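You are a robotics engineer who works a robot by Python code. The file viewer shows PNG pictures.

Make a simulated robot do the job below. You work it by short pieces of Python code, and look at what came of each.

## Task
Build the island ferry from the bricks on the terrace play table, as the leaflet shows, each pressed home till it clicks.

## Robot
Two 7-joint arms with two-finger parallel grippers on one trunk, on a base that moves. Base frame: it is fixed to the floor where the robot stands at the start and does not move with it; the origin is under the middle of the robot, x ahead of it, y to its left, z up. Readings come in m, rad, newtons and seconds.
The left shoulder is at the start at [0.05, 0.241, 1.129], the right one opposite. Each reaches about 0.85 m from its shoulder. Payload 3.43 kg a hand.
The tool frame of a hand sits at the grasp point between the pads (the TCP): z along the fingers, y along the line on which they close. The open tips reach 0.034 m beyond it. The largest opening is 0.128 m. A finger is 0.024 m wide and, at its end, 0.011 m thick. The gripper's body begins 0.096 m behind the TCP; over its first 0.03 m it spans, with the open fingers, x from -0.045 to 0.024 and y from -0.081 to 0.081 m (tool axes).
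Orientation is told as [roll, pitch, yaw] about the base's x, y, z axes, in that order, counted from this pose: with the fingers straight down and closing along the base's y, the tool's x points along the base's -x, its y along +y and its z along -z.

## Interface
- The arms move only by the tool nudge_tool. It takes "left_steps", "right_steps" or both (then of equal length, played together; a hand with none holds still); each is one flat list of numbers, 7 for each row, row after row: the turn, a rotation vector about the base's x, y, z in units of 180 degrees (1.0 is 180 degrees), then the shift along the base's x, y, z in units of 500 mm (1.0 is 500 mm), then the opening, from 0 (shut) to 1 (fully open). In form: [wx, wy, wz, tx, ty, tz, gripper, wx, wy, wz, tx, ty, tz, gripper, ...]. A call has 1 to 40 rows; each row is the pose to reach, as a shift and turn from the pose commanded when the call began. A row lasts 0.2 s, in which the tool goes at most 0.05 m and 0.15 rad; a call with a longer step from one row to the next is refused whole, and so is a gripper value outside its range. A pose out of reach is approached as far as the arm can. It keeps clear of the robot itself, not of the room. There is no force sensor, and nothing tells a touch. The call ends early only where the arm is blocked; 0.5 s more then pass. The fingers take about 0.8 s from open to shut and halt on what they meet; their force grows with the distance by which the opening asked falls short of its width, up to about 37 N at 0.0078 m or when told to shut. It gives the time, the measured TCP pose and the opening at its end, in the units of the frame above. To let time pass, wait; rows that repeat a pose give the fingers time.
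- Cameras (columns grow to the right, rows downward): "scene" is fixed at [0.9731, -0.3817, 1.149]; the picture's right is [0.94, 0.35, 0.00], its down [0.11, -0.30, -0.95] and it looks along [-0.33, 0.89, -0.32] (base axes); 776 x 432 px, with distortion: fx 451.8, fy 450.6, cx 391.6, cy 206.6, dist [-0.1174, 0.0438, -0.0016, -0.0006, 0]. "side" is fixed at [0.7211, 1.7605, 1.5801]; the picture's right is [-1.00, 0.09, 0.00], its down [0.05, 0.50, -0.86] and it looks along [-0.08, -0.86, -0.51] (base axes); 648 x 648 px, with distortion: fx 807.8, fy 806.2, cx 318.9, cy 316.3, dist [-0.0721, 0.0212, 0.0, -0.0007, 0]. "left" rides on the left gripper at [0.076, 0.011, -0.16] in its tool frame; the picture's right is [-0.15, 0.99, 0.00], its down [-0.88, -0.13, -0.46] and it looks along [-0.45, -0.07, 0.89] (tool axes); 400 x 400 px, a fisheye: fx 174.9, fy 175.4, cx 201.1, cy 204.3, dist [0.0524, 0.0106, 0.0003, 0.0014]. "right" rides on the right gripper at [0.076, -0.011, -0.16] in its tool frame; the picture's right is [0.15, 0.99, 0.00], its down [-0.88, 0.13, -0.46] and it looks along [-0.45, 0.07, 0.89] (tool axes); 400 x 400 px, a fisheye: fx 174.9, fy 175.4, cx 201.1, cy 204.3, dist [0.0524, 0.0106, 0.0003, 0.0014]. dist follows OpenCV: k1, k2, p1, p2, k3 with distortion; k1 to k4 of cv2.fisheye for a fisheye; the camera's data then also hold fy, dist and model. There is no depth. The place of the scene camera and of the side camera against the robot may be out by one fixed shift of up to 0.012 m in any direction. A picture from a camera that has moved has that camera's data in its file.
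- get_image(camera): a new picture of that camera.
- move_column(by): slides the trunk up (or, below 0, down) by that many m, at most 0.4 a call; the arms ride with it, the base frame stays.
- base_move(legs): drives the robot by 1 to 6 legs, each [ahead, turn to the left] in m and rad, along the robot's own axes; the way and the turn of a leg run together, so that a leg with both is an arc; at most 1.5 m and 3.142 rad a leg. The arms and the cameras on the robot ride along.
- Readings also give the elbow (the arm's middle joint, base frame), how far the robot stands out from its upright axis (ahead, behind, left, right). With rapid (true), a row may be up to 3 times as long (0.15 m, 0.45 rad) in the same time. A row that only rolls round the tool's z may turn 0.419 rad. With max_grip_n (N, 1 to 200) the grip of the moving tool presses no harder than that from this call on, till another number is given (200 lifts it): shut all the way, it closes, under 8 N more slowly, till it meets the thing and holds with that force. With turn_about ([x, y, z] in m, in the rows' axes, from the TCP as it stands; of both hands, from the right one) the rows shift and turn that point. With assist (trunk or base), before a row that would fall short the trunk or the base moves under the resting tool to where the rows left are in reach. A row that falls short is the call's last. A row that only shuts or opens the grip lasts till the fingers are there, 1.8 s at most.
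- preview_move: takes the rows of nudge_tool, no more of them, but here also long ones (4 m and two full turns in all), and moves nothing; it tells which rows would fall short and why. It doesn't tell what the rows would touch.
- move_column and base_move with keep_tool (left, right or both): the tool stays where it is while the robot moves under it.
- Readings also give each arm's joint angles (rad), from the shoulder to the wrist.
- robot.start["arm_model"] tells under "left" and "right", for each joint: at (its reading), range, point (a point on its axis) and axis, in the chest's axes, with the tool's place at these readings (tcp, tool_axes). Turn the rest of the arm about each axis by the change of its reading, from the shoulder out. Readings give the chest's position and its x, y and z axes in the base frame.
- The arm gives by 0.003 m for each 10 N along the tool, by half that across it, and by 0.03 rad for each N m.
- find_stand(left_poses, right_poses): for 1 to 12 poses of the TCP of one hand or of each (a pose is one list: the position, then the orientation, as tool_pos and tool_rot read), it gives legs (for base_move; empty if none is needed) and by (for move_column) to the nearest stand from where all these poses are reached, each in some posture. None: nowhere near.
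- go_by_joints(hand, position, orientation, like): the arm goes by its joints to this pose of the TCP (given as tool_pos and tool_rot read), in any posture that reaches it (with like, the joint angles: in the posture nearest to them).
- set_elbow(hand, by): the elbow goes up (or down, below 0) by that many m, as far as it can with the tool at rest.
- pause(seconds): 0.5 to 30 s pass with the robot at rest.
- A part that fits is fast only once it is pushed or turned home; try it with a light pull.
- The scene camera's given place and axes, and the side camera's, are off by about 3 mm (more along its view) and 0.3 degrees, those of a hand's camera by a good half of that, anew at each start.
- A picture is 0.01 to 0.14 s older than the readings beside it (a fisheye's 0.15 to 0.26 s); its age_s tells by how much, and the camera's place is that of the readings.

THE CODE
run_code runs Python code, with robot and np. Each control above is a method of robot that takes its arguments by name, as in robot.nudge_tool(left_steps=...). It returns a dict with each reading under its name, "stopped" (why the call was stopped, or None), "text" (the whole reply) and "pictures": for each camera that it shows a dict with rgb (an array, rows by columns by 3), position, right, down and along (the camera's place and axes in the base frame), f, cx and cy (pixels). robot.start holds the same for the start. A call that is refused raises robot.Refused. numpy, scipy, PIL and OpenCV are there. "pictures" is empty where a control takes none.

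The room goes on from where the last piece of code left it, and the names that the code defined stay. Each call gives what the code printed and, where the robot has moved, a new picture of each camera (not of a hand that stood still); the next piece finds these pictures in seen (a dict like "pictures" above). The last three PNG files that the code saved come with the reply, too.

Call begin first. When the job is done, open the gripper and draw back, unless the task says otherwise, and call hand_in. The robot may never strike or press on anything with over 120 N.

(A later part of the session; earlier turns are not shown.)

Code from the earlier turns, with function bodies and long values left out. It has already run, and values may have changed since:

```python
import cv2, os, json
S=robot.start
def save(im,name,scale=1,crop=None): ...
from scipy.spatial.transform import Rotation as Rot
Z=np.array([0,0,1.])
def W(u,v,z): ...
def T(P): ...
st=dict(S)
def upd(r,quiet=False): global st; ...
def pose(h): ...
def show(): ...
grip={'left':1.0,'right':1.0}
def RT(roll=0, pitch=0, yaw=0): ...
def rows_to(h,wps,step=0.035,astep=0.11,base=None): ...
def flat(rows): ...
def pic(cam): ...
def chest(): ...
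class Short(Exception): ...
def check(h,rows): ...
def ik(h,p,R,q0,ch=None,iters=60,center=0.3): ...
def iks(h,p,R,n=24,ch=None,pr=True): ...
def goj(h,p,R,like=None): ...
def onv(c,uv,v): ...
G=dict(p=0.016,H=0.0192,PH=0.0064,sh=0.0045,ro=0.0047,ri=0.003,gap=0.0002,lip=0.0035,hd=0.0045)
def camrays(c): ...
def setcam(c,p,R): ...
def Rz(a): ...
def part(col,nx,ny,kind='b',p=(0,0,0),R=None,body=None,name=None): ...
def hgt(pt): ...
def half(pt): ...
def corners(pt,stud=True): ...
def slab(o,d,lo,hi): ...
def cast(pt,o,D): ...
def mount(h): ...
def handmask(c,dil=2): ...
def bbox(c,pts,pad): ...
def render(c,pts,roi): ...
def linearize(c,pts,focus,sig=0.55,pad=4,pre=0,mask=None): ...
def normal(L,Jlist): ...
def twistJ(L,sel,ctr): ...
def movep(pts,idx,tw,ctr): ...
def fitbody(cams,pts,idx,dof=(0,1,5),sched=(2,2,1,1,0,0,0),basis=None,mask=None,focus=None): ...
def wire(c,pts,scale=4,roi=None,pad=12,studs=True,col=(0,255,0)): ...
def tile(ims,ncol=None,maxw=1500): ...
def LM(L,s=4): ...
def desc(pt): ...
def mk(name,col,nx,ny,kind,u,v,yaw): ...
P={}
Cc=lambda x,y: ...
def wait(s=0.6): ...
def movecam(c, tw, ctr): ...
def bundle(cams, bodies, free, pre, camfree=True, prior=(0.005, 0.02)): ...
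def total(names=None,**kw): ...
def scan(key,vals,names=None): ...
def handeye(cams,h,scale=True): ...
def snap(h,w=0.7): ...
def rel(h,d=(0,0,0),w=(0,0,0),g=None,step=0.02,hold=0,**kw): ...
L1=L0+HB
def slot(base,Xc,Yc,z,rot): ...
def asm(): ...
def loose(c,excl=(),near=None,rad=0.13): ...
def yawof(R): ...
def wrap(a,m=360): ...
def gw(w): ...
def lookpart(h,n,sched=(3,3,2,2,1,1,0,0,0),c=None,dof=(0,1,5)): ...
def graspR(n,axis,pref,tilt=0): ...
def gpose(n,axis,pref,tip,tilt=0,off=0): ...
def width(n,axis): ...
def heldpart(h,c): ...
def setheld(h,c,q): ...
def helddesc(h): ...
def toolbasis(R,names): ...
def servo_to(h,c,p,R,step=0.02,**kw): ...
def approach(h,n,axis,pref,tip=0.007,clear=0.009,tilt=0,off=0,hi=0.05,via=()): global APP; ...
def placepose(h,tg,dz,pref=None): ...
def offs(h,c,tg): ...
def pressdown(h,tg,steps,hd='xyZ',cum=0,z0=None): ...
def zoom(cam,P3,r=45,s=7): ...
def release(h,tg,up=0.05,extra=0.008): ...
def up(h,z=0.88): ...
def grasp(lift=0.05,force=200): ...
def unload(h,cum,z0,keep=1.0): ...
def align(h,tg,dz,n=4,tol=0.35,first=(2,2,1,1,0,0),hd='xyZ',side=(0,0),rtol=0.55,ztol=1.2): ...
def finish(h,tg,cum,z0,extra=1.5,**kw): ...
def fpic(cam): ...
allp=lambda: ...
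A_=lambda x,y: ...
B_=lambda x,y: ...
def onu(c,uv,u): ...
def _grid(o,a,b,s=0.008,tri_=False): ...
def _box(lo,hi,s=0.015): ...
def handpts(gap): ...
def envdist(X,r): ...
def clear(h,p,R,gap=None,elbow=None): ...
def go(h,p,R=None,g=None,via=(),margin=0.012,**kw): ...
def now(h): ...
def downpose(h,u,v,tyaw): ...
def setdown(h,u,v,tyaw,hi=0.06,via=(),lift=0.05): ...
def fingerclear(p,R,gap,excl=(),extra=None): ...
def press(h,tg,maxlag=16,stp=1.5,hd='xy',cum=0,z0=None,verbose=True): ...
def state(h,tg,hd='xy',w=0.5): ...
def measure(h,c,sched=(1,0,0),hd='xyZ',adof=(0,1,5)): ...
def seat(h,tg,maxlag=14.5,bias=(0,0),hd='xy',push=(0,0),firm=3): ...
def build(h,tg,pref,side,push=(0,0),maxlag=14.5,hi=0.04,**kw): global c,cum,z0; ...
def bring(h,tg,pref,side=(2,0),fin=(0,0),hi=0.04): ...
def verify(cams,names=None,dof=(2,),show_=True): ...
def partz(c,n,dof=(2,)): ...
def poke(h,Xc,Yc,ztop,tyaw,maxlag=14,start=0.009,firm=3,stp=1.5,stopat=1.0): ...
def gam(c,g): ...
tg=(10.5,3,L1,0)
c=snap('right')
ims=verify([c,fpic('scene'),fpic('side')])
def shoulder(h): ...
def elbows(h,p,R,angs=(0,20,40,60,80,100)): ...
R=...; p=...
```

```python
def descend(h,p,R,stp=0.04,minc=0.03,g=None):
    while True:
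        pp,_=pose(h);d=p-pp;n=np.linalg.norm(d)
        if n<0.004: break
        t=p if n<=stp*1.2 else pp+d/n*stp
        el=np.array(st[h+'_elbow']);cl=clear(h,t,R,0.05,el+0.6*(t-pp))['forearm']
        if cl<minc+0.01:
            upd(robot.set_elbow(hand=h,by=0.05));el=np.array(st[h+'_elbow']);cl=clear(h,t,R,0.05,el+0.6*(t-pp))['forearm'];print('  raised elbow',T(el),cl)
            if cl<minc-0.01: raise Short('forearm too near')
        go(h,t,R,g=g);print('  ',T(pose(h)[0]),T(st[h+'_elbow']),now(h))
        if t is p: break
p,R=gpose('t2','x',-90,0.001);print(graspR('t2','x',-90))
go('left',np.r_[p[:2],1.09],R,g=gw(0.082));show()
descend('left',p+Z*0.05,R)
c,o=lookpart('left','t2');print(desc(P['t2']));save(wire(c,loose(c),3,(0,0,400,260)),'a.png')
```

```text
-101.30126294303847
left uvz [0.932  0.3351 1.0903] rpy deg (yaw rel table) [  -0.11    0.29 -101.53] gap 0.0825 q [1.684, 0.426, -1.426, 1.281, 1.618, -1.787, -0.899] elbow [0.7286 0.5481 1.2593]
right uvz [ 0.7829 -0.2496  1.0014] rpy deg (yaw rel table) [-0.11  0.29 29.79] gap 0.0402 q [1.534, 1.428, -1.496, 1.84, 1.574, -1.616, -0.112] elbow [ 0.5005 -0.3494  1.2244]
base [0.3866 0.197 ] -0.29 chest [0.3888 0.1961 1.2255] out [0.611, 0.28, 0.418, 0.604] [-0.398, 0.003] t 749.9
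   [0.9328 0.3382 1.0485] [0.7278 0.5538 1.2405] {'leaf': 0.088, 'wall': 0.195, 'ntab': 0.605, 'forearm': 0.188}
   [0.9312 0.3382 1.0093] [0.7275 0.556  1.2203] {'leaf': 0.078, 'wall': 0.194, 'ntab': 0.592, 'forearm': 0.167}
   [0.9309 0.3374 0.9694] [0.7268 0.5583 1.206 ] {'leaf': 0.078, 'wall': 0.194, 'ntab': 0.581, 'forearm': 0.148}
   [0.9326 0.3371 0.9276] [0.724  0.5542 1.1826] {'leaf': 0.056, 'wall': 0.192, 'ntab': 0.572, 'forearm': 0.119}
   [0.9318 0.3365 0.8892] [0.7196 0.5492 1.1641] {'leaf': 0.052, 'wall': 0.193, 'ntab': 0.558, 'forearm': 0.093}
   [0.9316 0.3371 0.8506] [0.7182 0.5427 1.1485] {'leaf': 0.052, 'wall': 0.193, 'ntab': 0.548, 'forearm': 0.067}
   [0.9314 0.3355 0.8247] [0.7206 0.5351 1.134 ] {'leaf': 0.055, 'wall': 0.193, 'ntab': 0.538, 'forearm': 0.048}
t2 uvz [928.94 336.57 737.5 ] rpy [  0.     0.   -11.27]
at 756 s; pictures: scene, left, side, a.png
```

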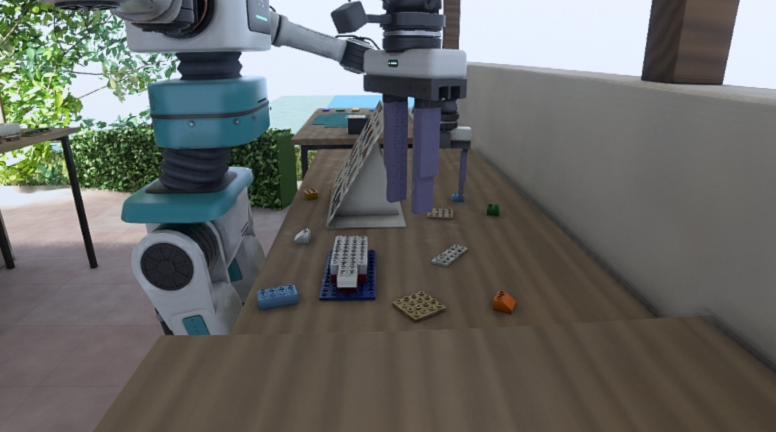

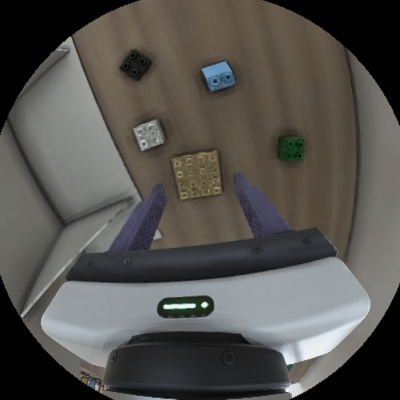

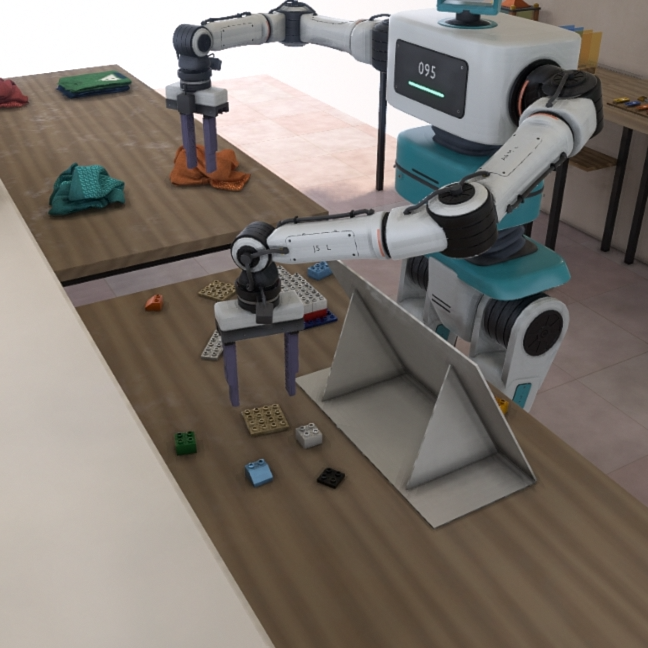

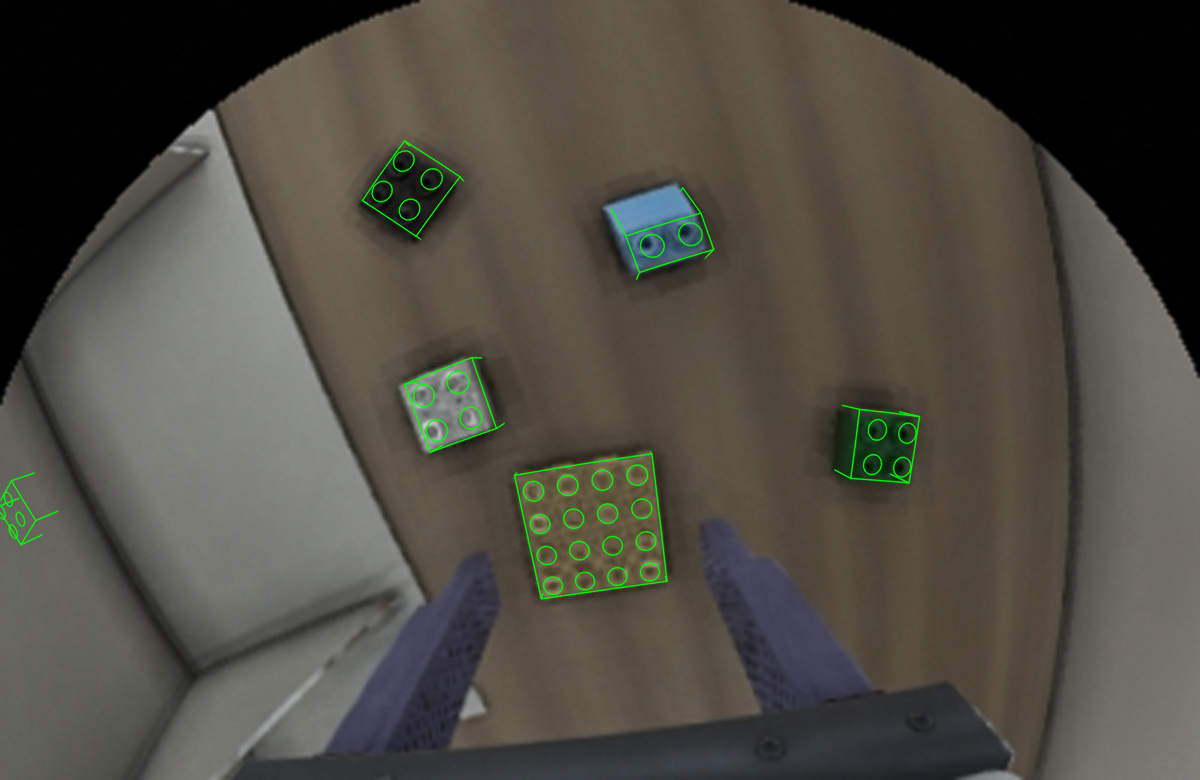

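```python
for n in ('w22','bs','k22','g22'): lookpart('left',n,(2,1,1,0,0),c=c);print(desc(P[n]))
upd(robot.set_elbow(hand='left',by=0.11));print(T(st['left_elbow']),now('left'))
ims=approach('left','t2','x',-90,tip=0.001);print(T(st['left_elbow']),now('left'))
if now('left')['forearm']>0.045:
    ims+=grasp(0.06);print(T(st['left_elbow']),now('left'))
save(tile(ims),'a.png')
```

```text
w22 uvz [889.88 415.8  737.5 ] rpy [ 0.   0.  -2.9]
bs uvz [999.94 456.17 737.5 ] rpy [ 0.    0.   90.11]
k22 uvz [906.4  512.91 737.5 ] rpy [ 0.    0.   30.25]
g22 uvz [1069.53  335.03  737.5 ] rpy [  0.     0.   -17.58]
[0.7441 0.4818 1.2408] {'leaf': 0.055, 'wall': 0.193, 'ntab': 0.539, 'forearm': 0.09}
hi t2 uvz [929.06 337.47 737.5 ] rpy [  0.     0.   -10.66] 0.26
lo t2 uvz [929.07 336.15 737.5 ] rpy [  0.     0.   -11.26] 0.4
[0.7408 0.4912 1.1995] {'leaf': 0.052, 'wall': 0.197, 'ntab': 0.531, 'forearm': 0.057}
 at grasp err [-0.6 -0.1  0.1] [-0.31  0.01 -0.15]
 gap 0.0624
 pred held t2 xyz [-0.43 -0.   36.89] yaw 89.85 pitch -0.30 roll -0.08
 fit  held t2 xyz [-0.09  0.04 36.89] yaw 89.92 pitch -0.30 roll -0.08 0.41 gap 0.0624
[0.7411 0.5176 1.2163] {'leaf': 0.051, 'wall': 0.194, 'ntab': 0.542, 'forearm': 0.089}
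at 767 s; pictures: scene, left, side, a.png
```

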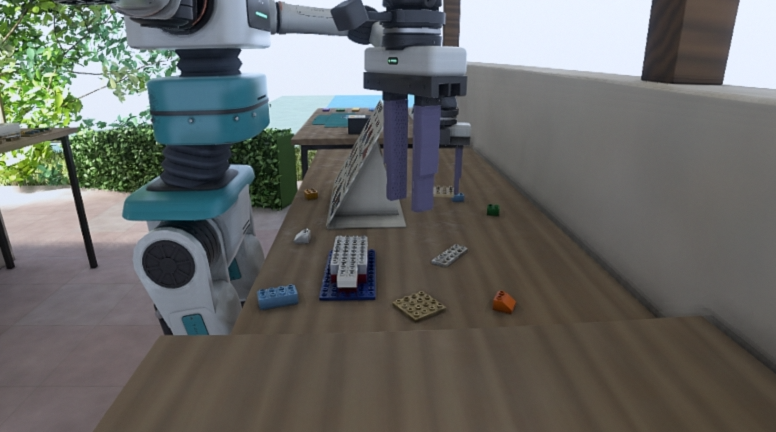

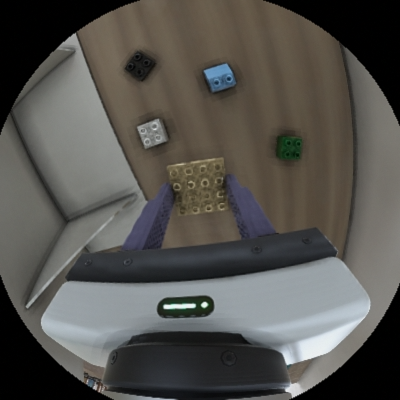

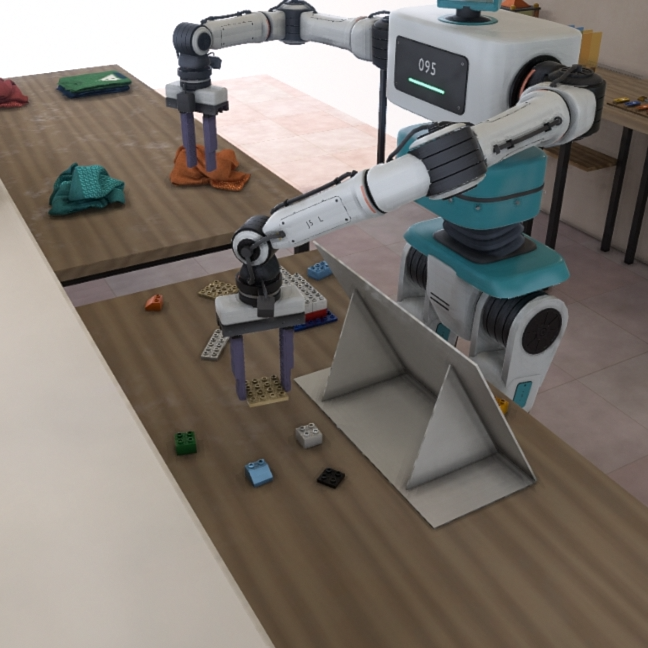

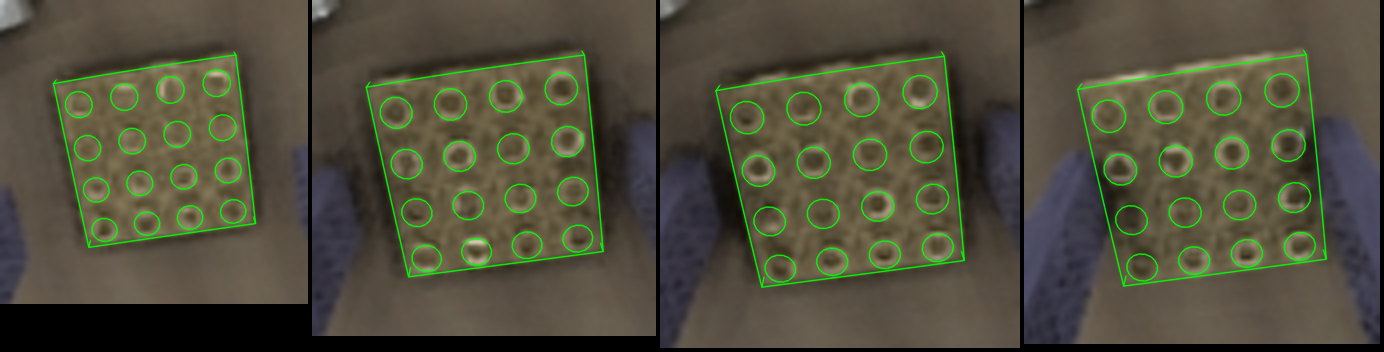

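```python
p,R=pose('left');go('left',np.r_[p[:2],0.98],R);go('left',W(0.91,0.16,0.98),RT(0,0,-60));print(now('left'))
p,R=downpose('left',0.805,0.065,0);print(fingerclear(p,R,0.08,['t2']),clear('left',p,R,0.08),elbows('left',p,R))
go('left',np.r_[p[:2],0.96],R);descend('left',p+Z*0.06,R)
ims=setdown('left',0.805,0.065,0);print(now('left'));save(tile(ims),'a.png')
```

```text
go err mm [-0.7  0.7 -3.9] deg 0.0 1, 0.0, 1.0]]
  go err mm [-2.  -1.5  3.2] deg 0.5 001, 1.0]]
{'leaf': 0.129, 'wall': 0.21, 'ntab': 0.405, 'forearm': 0.198}
{'base': 39.5, 'w26': 55.9, 'r2': 56.8} {'leaf': 0.111, 'wall': 0.349, 'ntab': 0.244} d 0.568 1.22:0.115 1.22:0.102 1.20:0.086 1.17:0.067 1.14:0.047 1.10:0.032
   [0.8075 0.0644 0.9208] [0.7309 0.3339 1.267 ] {'leaf': 0.11, 'wall': 0.349, 'ntab': 0.285, 'forearm': 0.164}
   [0.8077 0.0659 0.8815] [0.7321 0.3343 1.2342] {'leaf': 0.108, 'wall': 0.346, 'ntab': 0.277, 'forearm': 0.13}
   [0.8023 0.0658 0.8333] [0.7301 0.3308 1.1838] {'leaf': 0.109, 'wall': 0.351, 'ntab': 0.267, 'forearm': 0.087}
 set t2 uvz [803.8   65.23 742.08] rpy [-0.07  0.26 90.07]
 now t2 uvz [803.    65.49 737.5 ] rpy [ 0.    0.   89.92] 0.33
{'leaf': 0.109, 'wall': 0.35, 'ntab': 0.259, 'forearm': 0.043}
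at 786 s; pictures: scene, left, side, a.png
```

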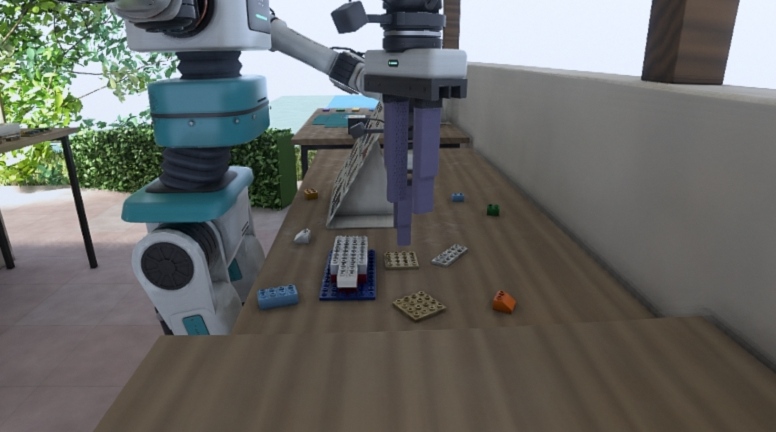

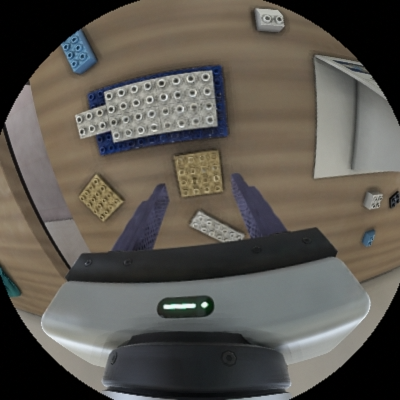

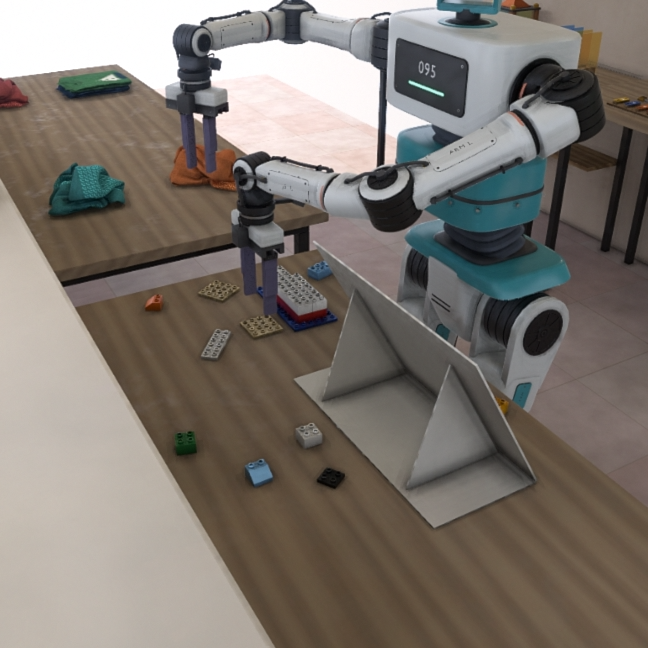

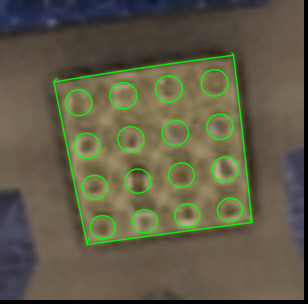

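```python
show();el=np.array(st['left_elbow']);p,R=pose('left');print('est at bottom',clear('left',p-Z*0.05,R,0.08,el-Z*0.025))
go('left',np.r_[p[:2],0.97],R);print(now('left'))
a=pic('side')['rgb'];b=S['pictures']['side']['rgb']
g=lambda x:cv2.cvtColor(x,cv2.COLOR_RGB2GRAY).astype(np.float32)
for nm,(x,y) in dict(c1=(435,520),c2=(530,480),c3=(300,380),top=(476,368)).items():
    r_=cv2.matchTemplate(g(a)[y-18:y+18,x-18:x+18],g(b)[y-12:y+12,x-12:x+12],cv2.TM_CCOEFF_NORMED);print(nm,np.array(cv2.minMaxLoc(r_)[3])-6,round(float(r_.max()),3))
save(np.hstack([b[230:540,280:560],a[230:540,280:560]]),'a.png',2.5)
```

```text
left uvz [0.8041 0.0648 0.8302] rpy deg (yaw rel table) [-0.17  0.23  0.17] gap 0.0767 q [1.112, -0.223, -1.503, 1.07, 1.101, -1.499, 1.297] elbow [0.7081 0.3469 1.0973]
right uvz [ 0.7832 -0.2496  1.0009] rpy deg (yaw rel table) [-0.06  0.46 29.84] gap 0.0402 q [1.634, 1.426, -1.613, 1.838, 1.585, -1.595, -0.112] elbow [ 0.5046 -0.3513  1.2311]
base [0.3866 0.197 ] -0.29 chest [0.3886 0.1967 1.2278] out [0.461, 0.28, 0.302, 0.603] [-0.399, 0.002] t 786.4
est at bottom {'leaf': 0.11, 'wall': 0.35, 'ntab': 0.246, 'forearm': 0.015}
{'leaf': 0.126, 'wall': 0.36, 'ntab': 0.297, 'forearm': 0.106}
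c1 [0 0] 0.998
c2 [0 0] 0.979
c3 [0 0] 0.999
top [-1 -1] 0.714
at 788 s; pictures: scene, left, side, a.png
```

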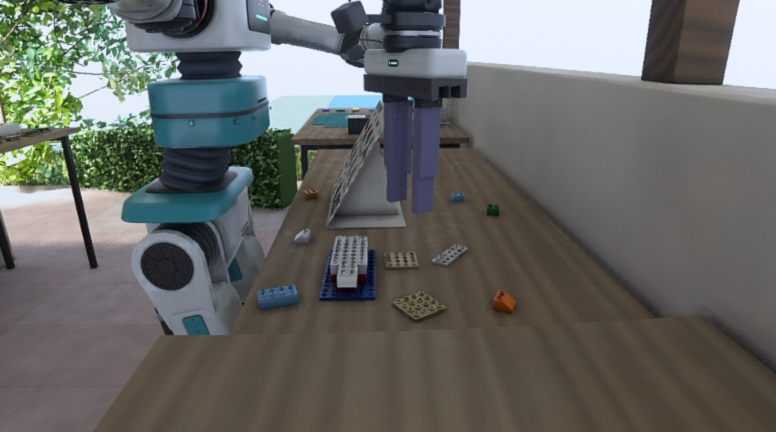

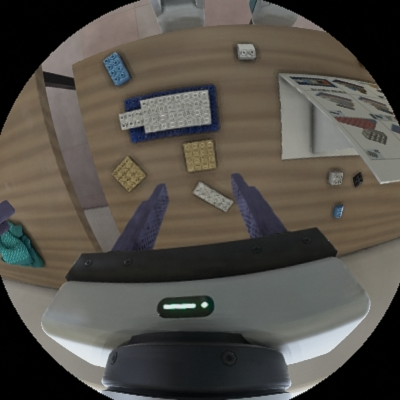

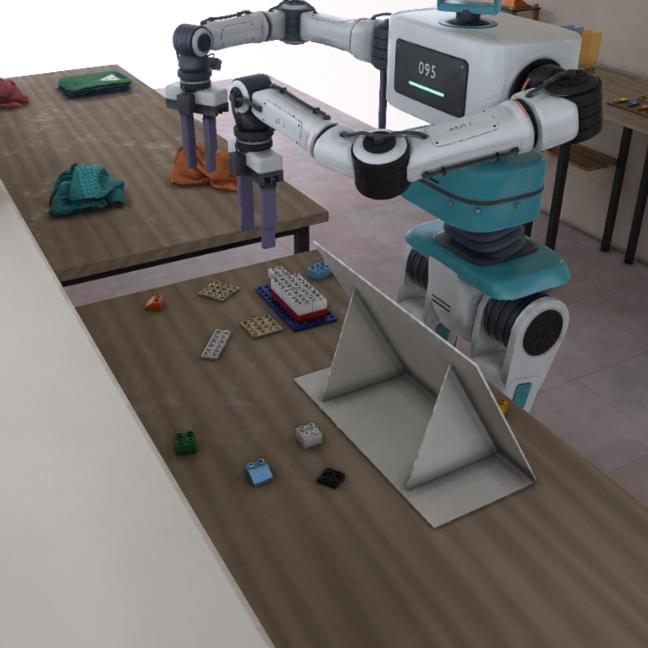

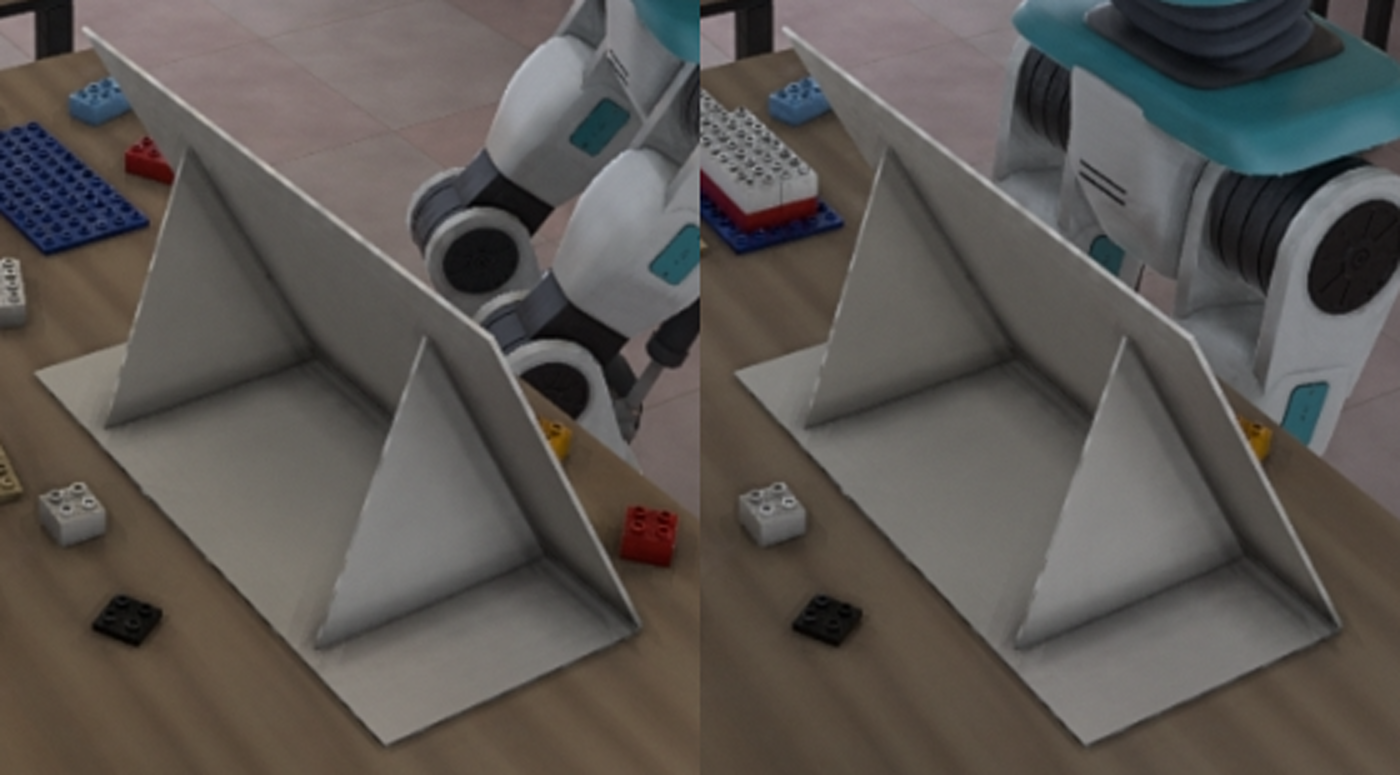

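```python
_rel=rel
def rel(h,d=(0,0,0),w=(0,0,0),g=None,**kw):
    p,R=pose(h);d=np.array(d,float)
    if h=='left' and d[2]<0.004:
        el=np.array(st[h+'_elbow']);cl=clear(h,p+d,R,0.05,el+0.6*d-Z*0.025)['forearm']
        if cl<0.04 and np.linalg.norm(d)>0.004:
            upd(robot.set_elbow(hand=h,by=0.1));el=np.array(st[h+'_elbow']);cl=clear(h,p+d,R,0.05,el+0.6*d-Z*0.02)['forearm'];print('  raised elbow',T(el),cl)
        if cl<0.018: raise Short('forearm too near %.3f'%cl)
    r=_rel(h,d,w,g,**kw)
    if h=='left' and now(h)['forearm']<0.045: print('  forearm',now(h)['forearm'],T(st[h+'_elbow']))
    return r
go('left',W(0.90,0.20,1.05),RT(0,0,-90),g=gw(0.05))
p,R=gpose('w22','y',-180,0.007);print(graspR('w22','y',-180))
go('left',np.r_[p[:2],1.05],R);show()
descend('left',p+Z*0.09,R,stp=0.06,minc=0.04)
upd(robot.set_elbow(hand='left',by=0.15));print(T(st['left_elbow']),now('left'))
ims=approach('left','w22','y',-180,tip=0.005);print(T(st['left_elbow']),now('left'));save(tile(ims),'a.png')
```

```text
-182.90459558286068
left uvz [0.8888 0.4174 1.0498] rpy deg (yaw rel table) [   0.     -0.11 -183.01] gap 0.0497 q [1.518, 0.724, -1.312, 1.602, 1.538, -1.798, -2.321] elbow [0.6838 0.6299 1.2204]
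right uvz [ 0.7831 -0.2496  1.0009] rpy deg (yaw rel table) [-0.06  0.4  29.79] gap 0.0402 q [1.632, 1.426, -1.607, 1.838, 1.585, -1.599, -0.112] elbow [ 0.5014 -0.3518  1.2311]
base [0.3866 0.197 ] -0.29 chest [0.3887 0.1957 1.2274] out [0.599, 0.28, 0.501, 0.603] [-0.399, 0.002] t 794.5
   [0.8891 0.4158 0.9898] [0.6788 0.6313 1.1964] {'leaf': 0.083, 'wall': 0.216, 'ntab': 0.648, 'forearm': 0.154}
   [0.8897 0.4167 0.9288] [0.6743 0.6277 1.1716] {'leaf': 0.053, 'wall': 0.215, 'ntab': 0.627, 'forearm': 0.113}
   [0.8889 0.4155 0.871 ] [0.6757 0.6217 1.1437] {'leaf': 0.048, 'wall': 0.214, 'ntab': 0.606, 'forearm': 0.069}
[0.712  0.5673 1.2976] {'leaf': 0.049, 'wall': 0.214, 'ntab': 0.607, 'forearm': 0.097}
hi w22 uvz [890.2  415.15 737.5 ] rpy [ 0.    0.   -2.63] 0.35
lo w22 uvz [889.8  415.98 737.5 ] rpy [ 0.    0.   -2.48] 0.46
[0.7167 0.5803 1.2207] {'leaf': 0.051, 'wall': 0.212, 'ntab': 0.591, 'forearm': 0.049}
at 802 s; pictures: scene, left, side, a.png
```

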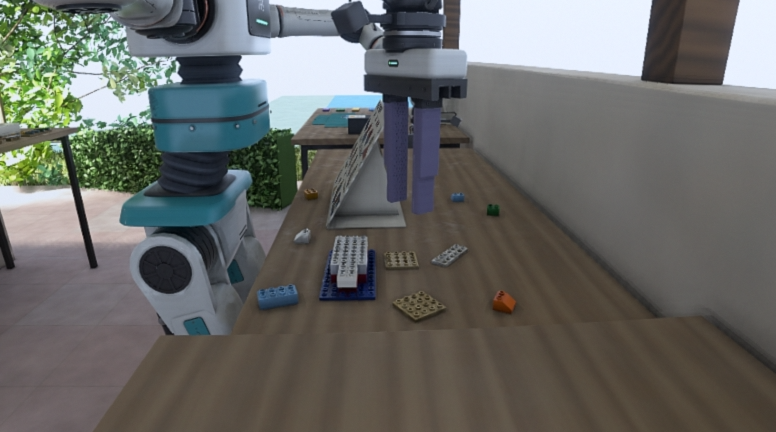

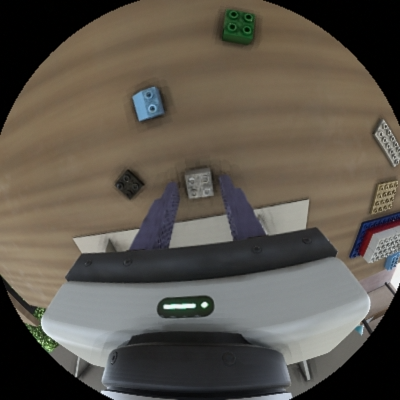

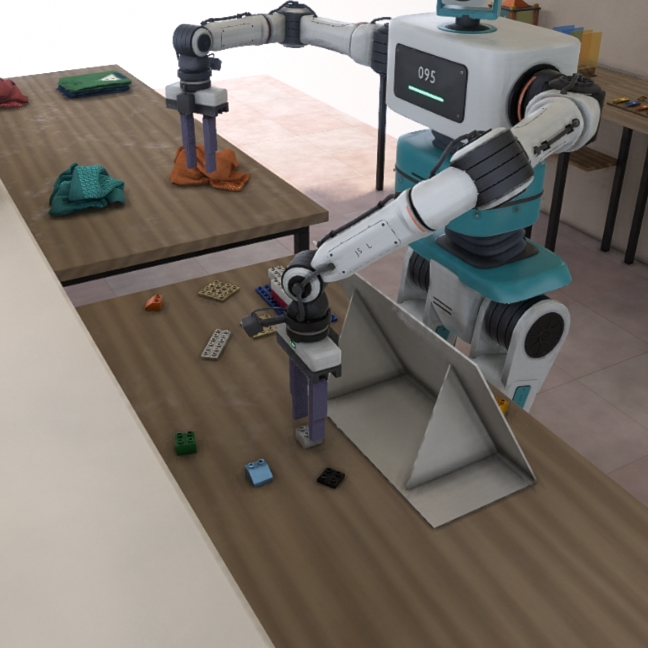

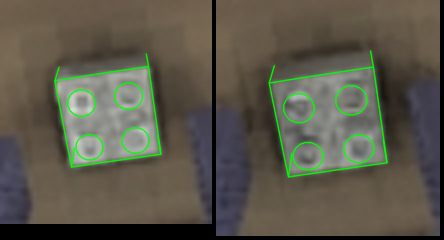

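```python
def quickgrasp(tip=None,lift=0.06):
    h,n,axis,pref,tp,tilt,off,c=APP;tip=tip or tp
    upd(robot.set_elbow(hand=h,by=0.12));c,o=lookpart(h,n,(1,0,0));p,R=gpose(n,axis,pref,tip,tilt,off);d=p-c['tp'];el=np.array(st[h+'_elbow'])
    cl=clear(h,p,R,0.05,el+0.6*d-Z*0.04)['forearm'];print(' predicted forearm',cl,T(el));assert cl>0.02
    w=list(Rot.from_matrix(R@c['tR'].T).as_rotvec()/np.pi);g=grip[h];row=lambda x,g:w+list(x/0.5)+[g]
    upd(robot.nudge_tool(**{h+'_steps':flat([row(d*0.6,g),row(d,g),row(d,g),row(d,0)])}));grip[h]=0;print(' bottom',now(h),T(pose(h)[0]-p)*1000)
    c0=snap(h,0);q=dict(P[n]);q['p']=q['p']-c0['tR'][:,1]*((q['p']-c0['tp'])@c0['tR'][:,1]);setheld(h,c0,q)
    rel(h,Z*lift,step=0.02);c=snap(h);q=heldpart(h,c)
    o=fitbody([c],[q]+loose(c,[],q['p'],0.1),[0],basis=toolbasis(c['tR'],'xyZ'),sched=(1,1,0,0,0));setheld(h,c,q);print(' fit ',helddesc(h),round(o['cost'],2),'gap',c['gap'])
    return [wire(c,[q])]
ims=quickgrasp(0.007)
assert st['left_finger_gap']>0.028
p,R=pose('left');go('left',np.r_[p[:2],1.02],R);go('left',W(0.88,0.25,1.08),RT(0,0,-110));go('left',W(0.72,0.15,1.0),RT(0,0,-30));print(now('left'))
p,R=downpose('left',0.70,0.165,-70);print(fingerclear(p,R,0.05,['w22']),clear('left',p,R,0.05),elbows('left',p,R))
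p,R=downpose('left',0.70,0.165,90);print(fingerclear(p,R,0.05,['w22']),clear('left',p,R,0.05),elbows('left',p,R))
p,R=downpose('left',0.70,0.16,50);print(fingerclear(p,R,0.05,['w22']),clear('left',p,R,0.05),elbows('left',p,R))
save(tile(ims),'a.png')
```

```text
predicted forearm 0.034 [0.7278 0.5428 1.257 ]
 bottom {'leaf': 0.043, 'wall': 0.214, 'ntab': 0.589, 'forearm': 0.038} [-0.3822  0.3302 -1.1   ]
 fit  held w22 xyz [ 1.04 -0.34 42.27] yaw 178.86 pitch -0.01 roll -0.21 0.51 gap 0.0305
{'leaf': 0.088, 'wall': 0.41, 'ntab': 0.404, 'forearm': 0.221}
{'base': 26.5, 'w4': 41.4, 'r2': 42.7} {'leaf': 0.036, 'wall': 0.418, 'ntab': 0.352} d 0.431 1.31:0.081 1.30:0.081 1.26:0.073 1.21:0.059 1.15:0.047 1.08:0.043
{'base': 40.0, 'ws': 52.2, 'r2': 56.3} {'leaf': 0.044, 'wall': 0.429, 'ntab': 0.337} d 0.430 1.31:0.078 1.30:0.078 1.26:0.071 1.21:0.058 1.15:0.046 1.08:0.043
{'base': 16.1, 'w1': 28.6, 'r2': 30.3} {'leaf': 0.037, 'wall': 0.418, 'ntab': 0.336} d 0.434 1.31:0.082 1.29:0.082 1.26:0.073 1.21:0.059 1.15:0.047 1.08:0.042
at 815 s; pictures: scene, left, side, a.png
```

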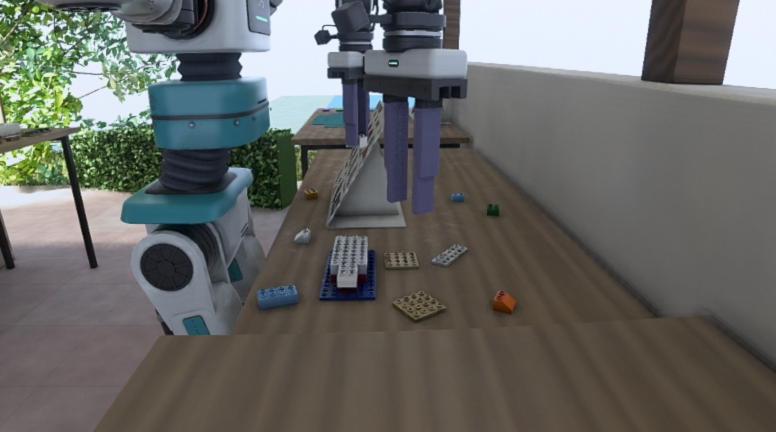

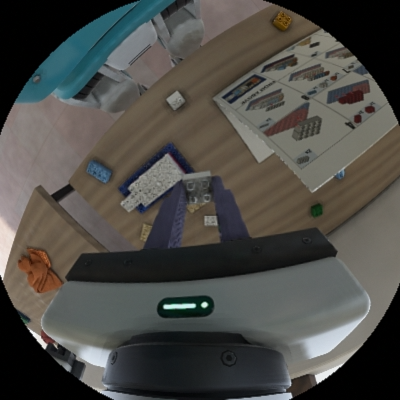

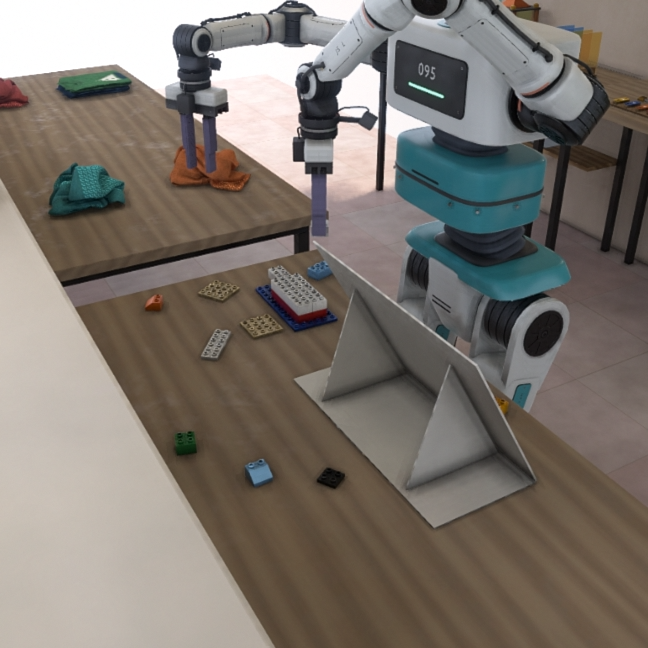

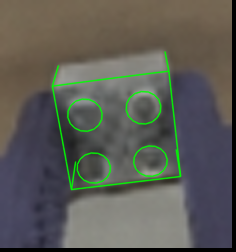

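```python
ims=setdown('left',0.695,0.16,-80);print(now('left'))
p,R=pose('left');go('left',np.r_[p[:2],1.08],R)
for tilt in (0,-8,-15):
  p,R=gpose('bs','y',-90,0.005,tilt);print(tilt,clear('left',p,R,0.05),elbows('left',p,R))
for tilt in (-8,-15):
  p,R=gpose('bs','x',0,0.005,tilt);print(tilt,clear('left',p,R,0.05),elbows('left',p,R))
p,R=gpose('bs','y',-90,0.005)
go('left',W(0.92,0.44,1.09),R,g=gw(0.05));go('left',np.r_[p[:2],0.95],R);print(now('left'));show()
print(check('left',rows_to('left',[(p,R)])))
save(tile(ims),'a.png')
```

```text
set w22 uvz [694.75 160.19 736.79] rpy [ 0.    0.07 98.57]
 now w22 uvz [695.98 161.2  737.5 ] rpy [  0.     0.   100.27] 0.27
{'leaf': 0.052, 'wall': 0.427, 'ntab': 0.372, 'forearm': 0.089}
0 {'leaf': 0.143, 'wall': 0.129, 'ntab': 0.665} d 0.599 1.18:0.069 1.17:0.067 1.16:0.060 1.15:0.050 1.13:0.037 1.11:0.022
-8 {'leaf': 0.14, 'wall': 0.129, 'ntab': 0.685} d 0.601 1.17:0.064 1.17:0.062 1.16:0.056 1.14:0.046 1.13:0.035 1.11:0.022
-15 {'leaf': 0.139, 'wall': 0.129, 'ntab': 0.695} d 0.607 1.15:0.050 1.15:0.048 1.14:0.044 1.13:0.037 1.12:0.029 1.11:0.021
-8 {'leaf': 0.079, 'wall': 0.184, 'ntab': 0.629} d 0.564 1.23:0.078 1.22:0.075 1.20:0.066 1.17:0.052 1.14:0.032 1.10:0.009
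-15 {'leaf': 0.064, 'wall': 0.198, 'ntab': 0.628} d 0.536 1.25:0.065 1.24:0.062 1.22:0.054 1.18:0.040 1.14:0.020 1.09:-0.004
{'leaf': 0.132, 'wall': 0.131, 'ntab': 0.703, 'forearm': 0.167}
left uvz [0.9992 0.4559 0.9496] rpy deg (yaw rel table) [  0.46   0.23 -89.96] gap 0.0502 q [1.637, 0.49, -1.873, 0.963, 1.772, -1.377, -1.122] elbow [0.7233 0.5621 1.2418]
right uvz [ 0.7834 -0.2493  1.    ] rpy deg (yaw rel table) [-0.06  0.34 29.84] gap 0.0402 q [1.534, 1.428, -1.492, 1.838, 1.576, -1.62, -0.112] elbow [ 0.4991 -0.3483  1.2231]
base [0.3866 0.197 ] -0.29 chest [0.3882 0.1972 1.2245] out [0.674, 0.28, 0.438, 0.604] [-0.396, 0.005] t 831.0
every row is in reach
at 831 s; pictures: scene, left, side, a.png
```

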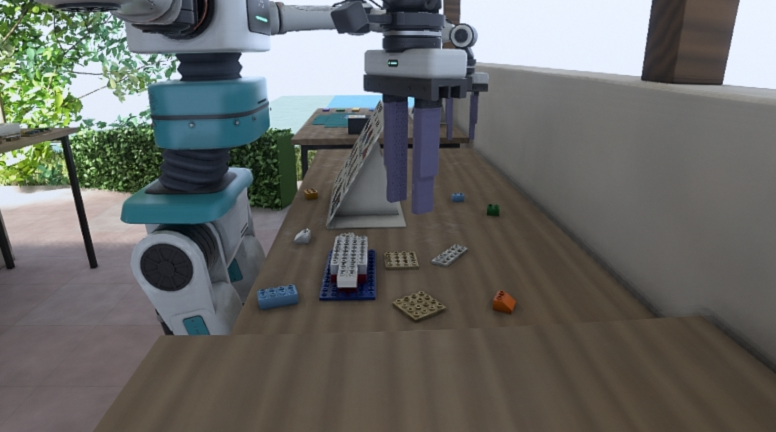

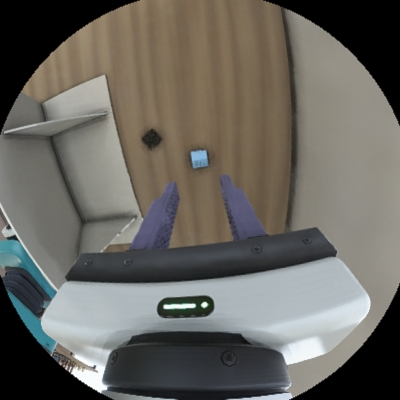

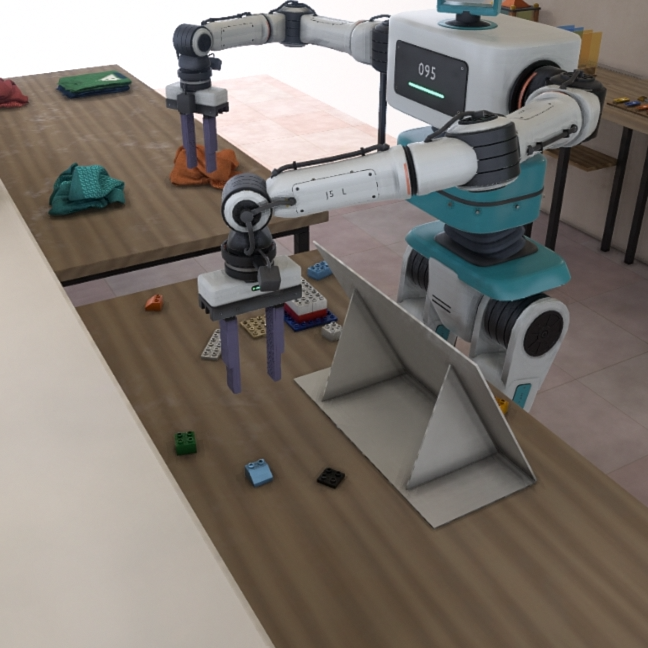

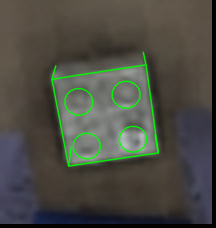

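```python
descend('left',p+Z*0.08,R,stp=0.06,minc=0.04)
upd(robot.set_elbow(hand='left',by=0.1));print(T(st['left_elbow']),now('left'))
ims=approach('left','bs','y',-90,tip=0.005,off=-0.003);print(T(st['left_elbow']),now('left'))
ims+=quickgrasp(0.006);save(tile(ims),'a.png',1.5)
```

```text
[1.0019 0.457  0.8905] [0.7277 0.5507 1.2018] {'leaf': 0.129, 'wall': 0.127, 'ntab': 0.687, 'forearm': 0.121}
   [0.9976 0.4572 0.8591] [0.7268 0.5502 1.19  ] {'leaf': 0.125, 'wall': 0.131, 'ntab': 0.68, 'forearm': 0.102}
[0.7406 0.5164 1.2359] {'leaf': 0.125, 'wall': 0.131, 'ntab': 0.682, 'forearm': 0.128}
hi bs uvz [1000.05  455.94  737.5 ] rpy [ 0.    0.   90.98] 0.26
lo bs uvz [999.42 455.95 737.5 ] rpy [ 0.    0.   90.52] 0.32
[0.7377 0.5076 1.1774] {'leaf': 0.132, 'wall': 0.13, 'ntab': 0.663, 'forearm': 0.075}
 predicted forearm 0.047 [0.7433 0.496  1.191 ]
 bottom {'leaf': 0.143, 'wall': 0.127, 'ntab': 0.659, 'forearm': 0.059} [ 1.2861 -2.2221 -0.5   ]
 fit  held bs xyz [ 4.29  0.51 42.02] yaw -177.90 pitch 0.35 roll 0.22 0.19 gap 0.0306
at 842 s; pictures: scene, left, side, a.png
```

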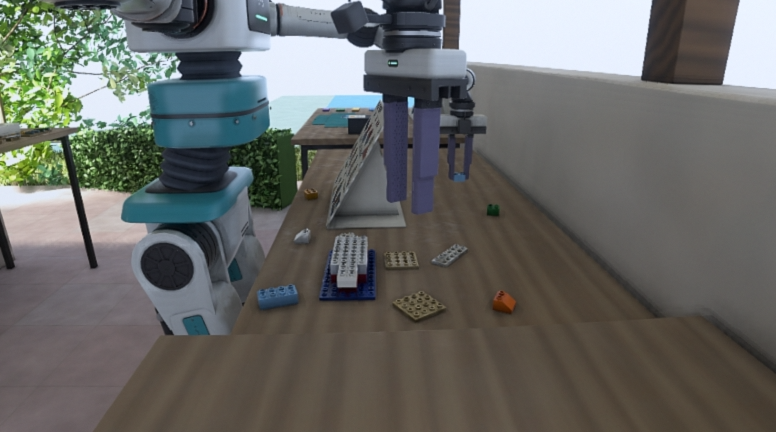

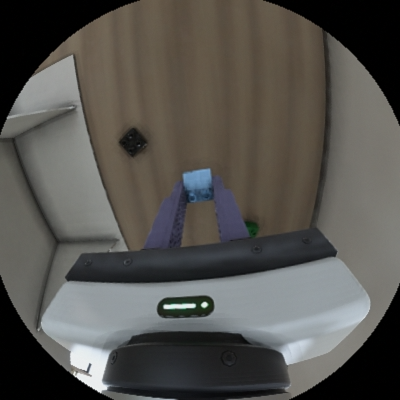

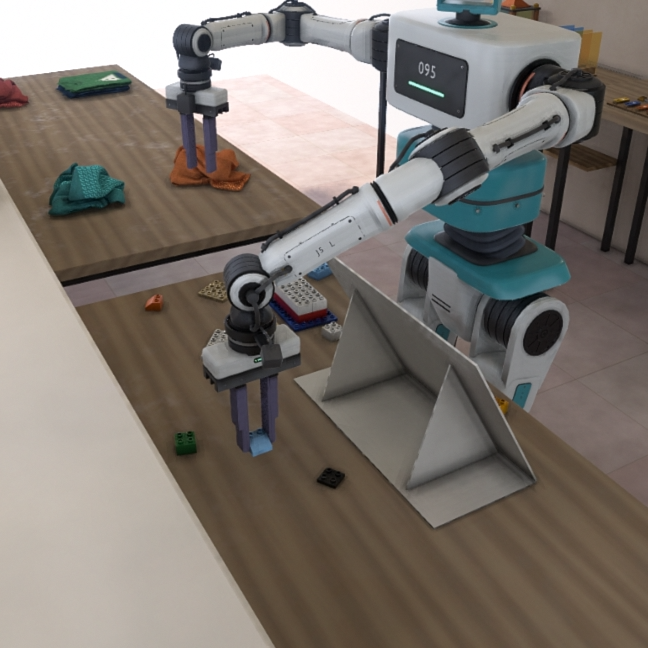

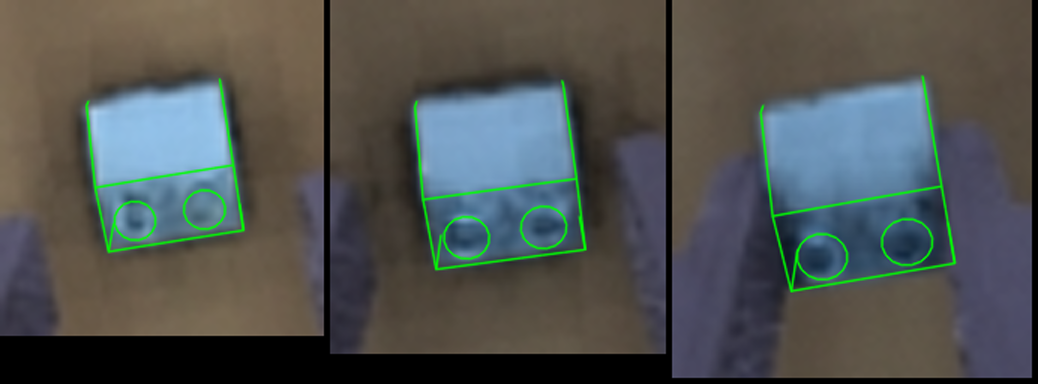

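```python
p,R=pose('left');go('left',np.r_[p[:2],1.0],R);go('left',W(0.92,0.45,1.09),R);go('left',W(0.74,0.45,1.10),RT(0,0,0));print(now('left'))
go('right',W(0.90,-0.14,0.92),RT(0,0,-20),g=gw(0.05))
ims=approach('right','os','y',-30,tip=0.005,off=0.003);print(now('right'))
ims+=grasp(0.07)
p,R=downpose('right',0.715,-0.135,90);print(fingerclear(p,R,0.05,['os']),clear('right',p,R,0.05))
ims+=setdown('right',0.715,-0.135,90);save(tile(ims),'a.png')
up('right',0.93);go('right',W(0.76,-0.22,1.0),RT(0,0,30));show()
```

```text
{'leaf': 0.071, 'wall': 0.432, 'ntab': 0.725, 'forearm': 0.291}
hi os uvz [ 959.4  -120.15  737.5 ] rpy [  0.     0.   -30.07] 0.22
lo os uvz [ 959.67 -121.24  737.5 ] rpy [  0.     0.   -31.04] 0.22
{'leaf': 0.308, 'wall': 0.175, 'ntab': 0.087, 'forearm': 0.21}
 at grasp err [ 0.1 -0.2 -0.1] [0.26 0.03 0.82]
 at grasp err [-0.8  0.1 -0.1] [-0.27 -0.08 -0.27]
 gap 0.0306
 pred held os xyz [-2.33  0.   41.05] yaw -0.27 pitch -0.10 roll -0.26
 fit  held os xyz [-2.02 -0.68 41.05] yaw -1.30 pitch -0.10 roll -0.27 0.2 gap 0.0306
{'t1': 32.0, 'base': 44.4, 'w23': 46.1} {'leaf': 0.343, 'wall': 0.414, 'ntab': 0.101}
 set os uvz [ 715.65 -135.13  737.8 ] rpy [-0.05 -0.   88.89]
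 now os uvz [ 715.12 -135.03  737.5 ] rpy [ 0.    0.   90.01] 0.19
left uvz [0.741  0.4512 1.0994] rpy deg (yaw rel table) [ 0.06  0.17 -0.41] gap 0.0304 q [2.438, 1.018, -2.171, 2.166, 2.014, -1.489, 0.993] elbow [0.5613 0.6923 1.3514]
right uvz [ 0.7619 -0.22    1.0008] rpy deg (yaw rel table) [ 0.17  0.17 29.96] gap 0.045 q [1.515, 1.456, -1.473, 1.976, 1.583, -1.616, -0.009] elbow [ 0.4943 -0.3482  1.2216]
base [0.3866 0.197 ] -0.29 chest [0.3891 0.1959 1.2246] out [0.428, 0.28, 0.566, 0.608] [-0.396, 0.005] t 876.4
at 876 s; pictures: scene, right, left, side, a.png
```

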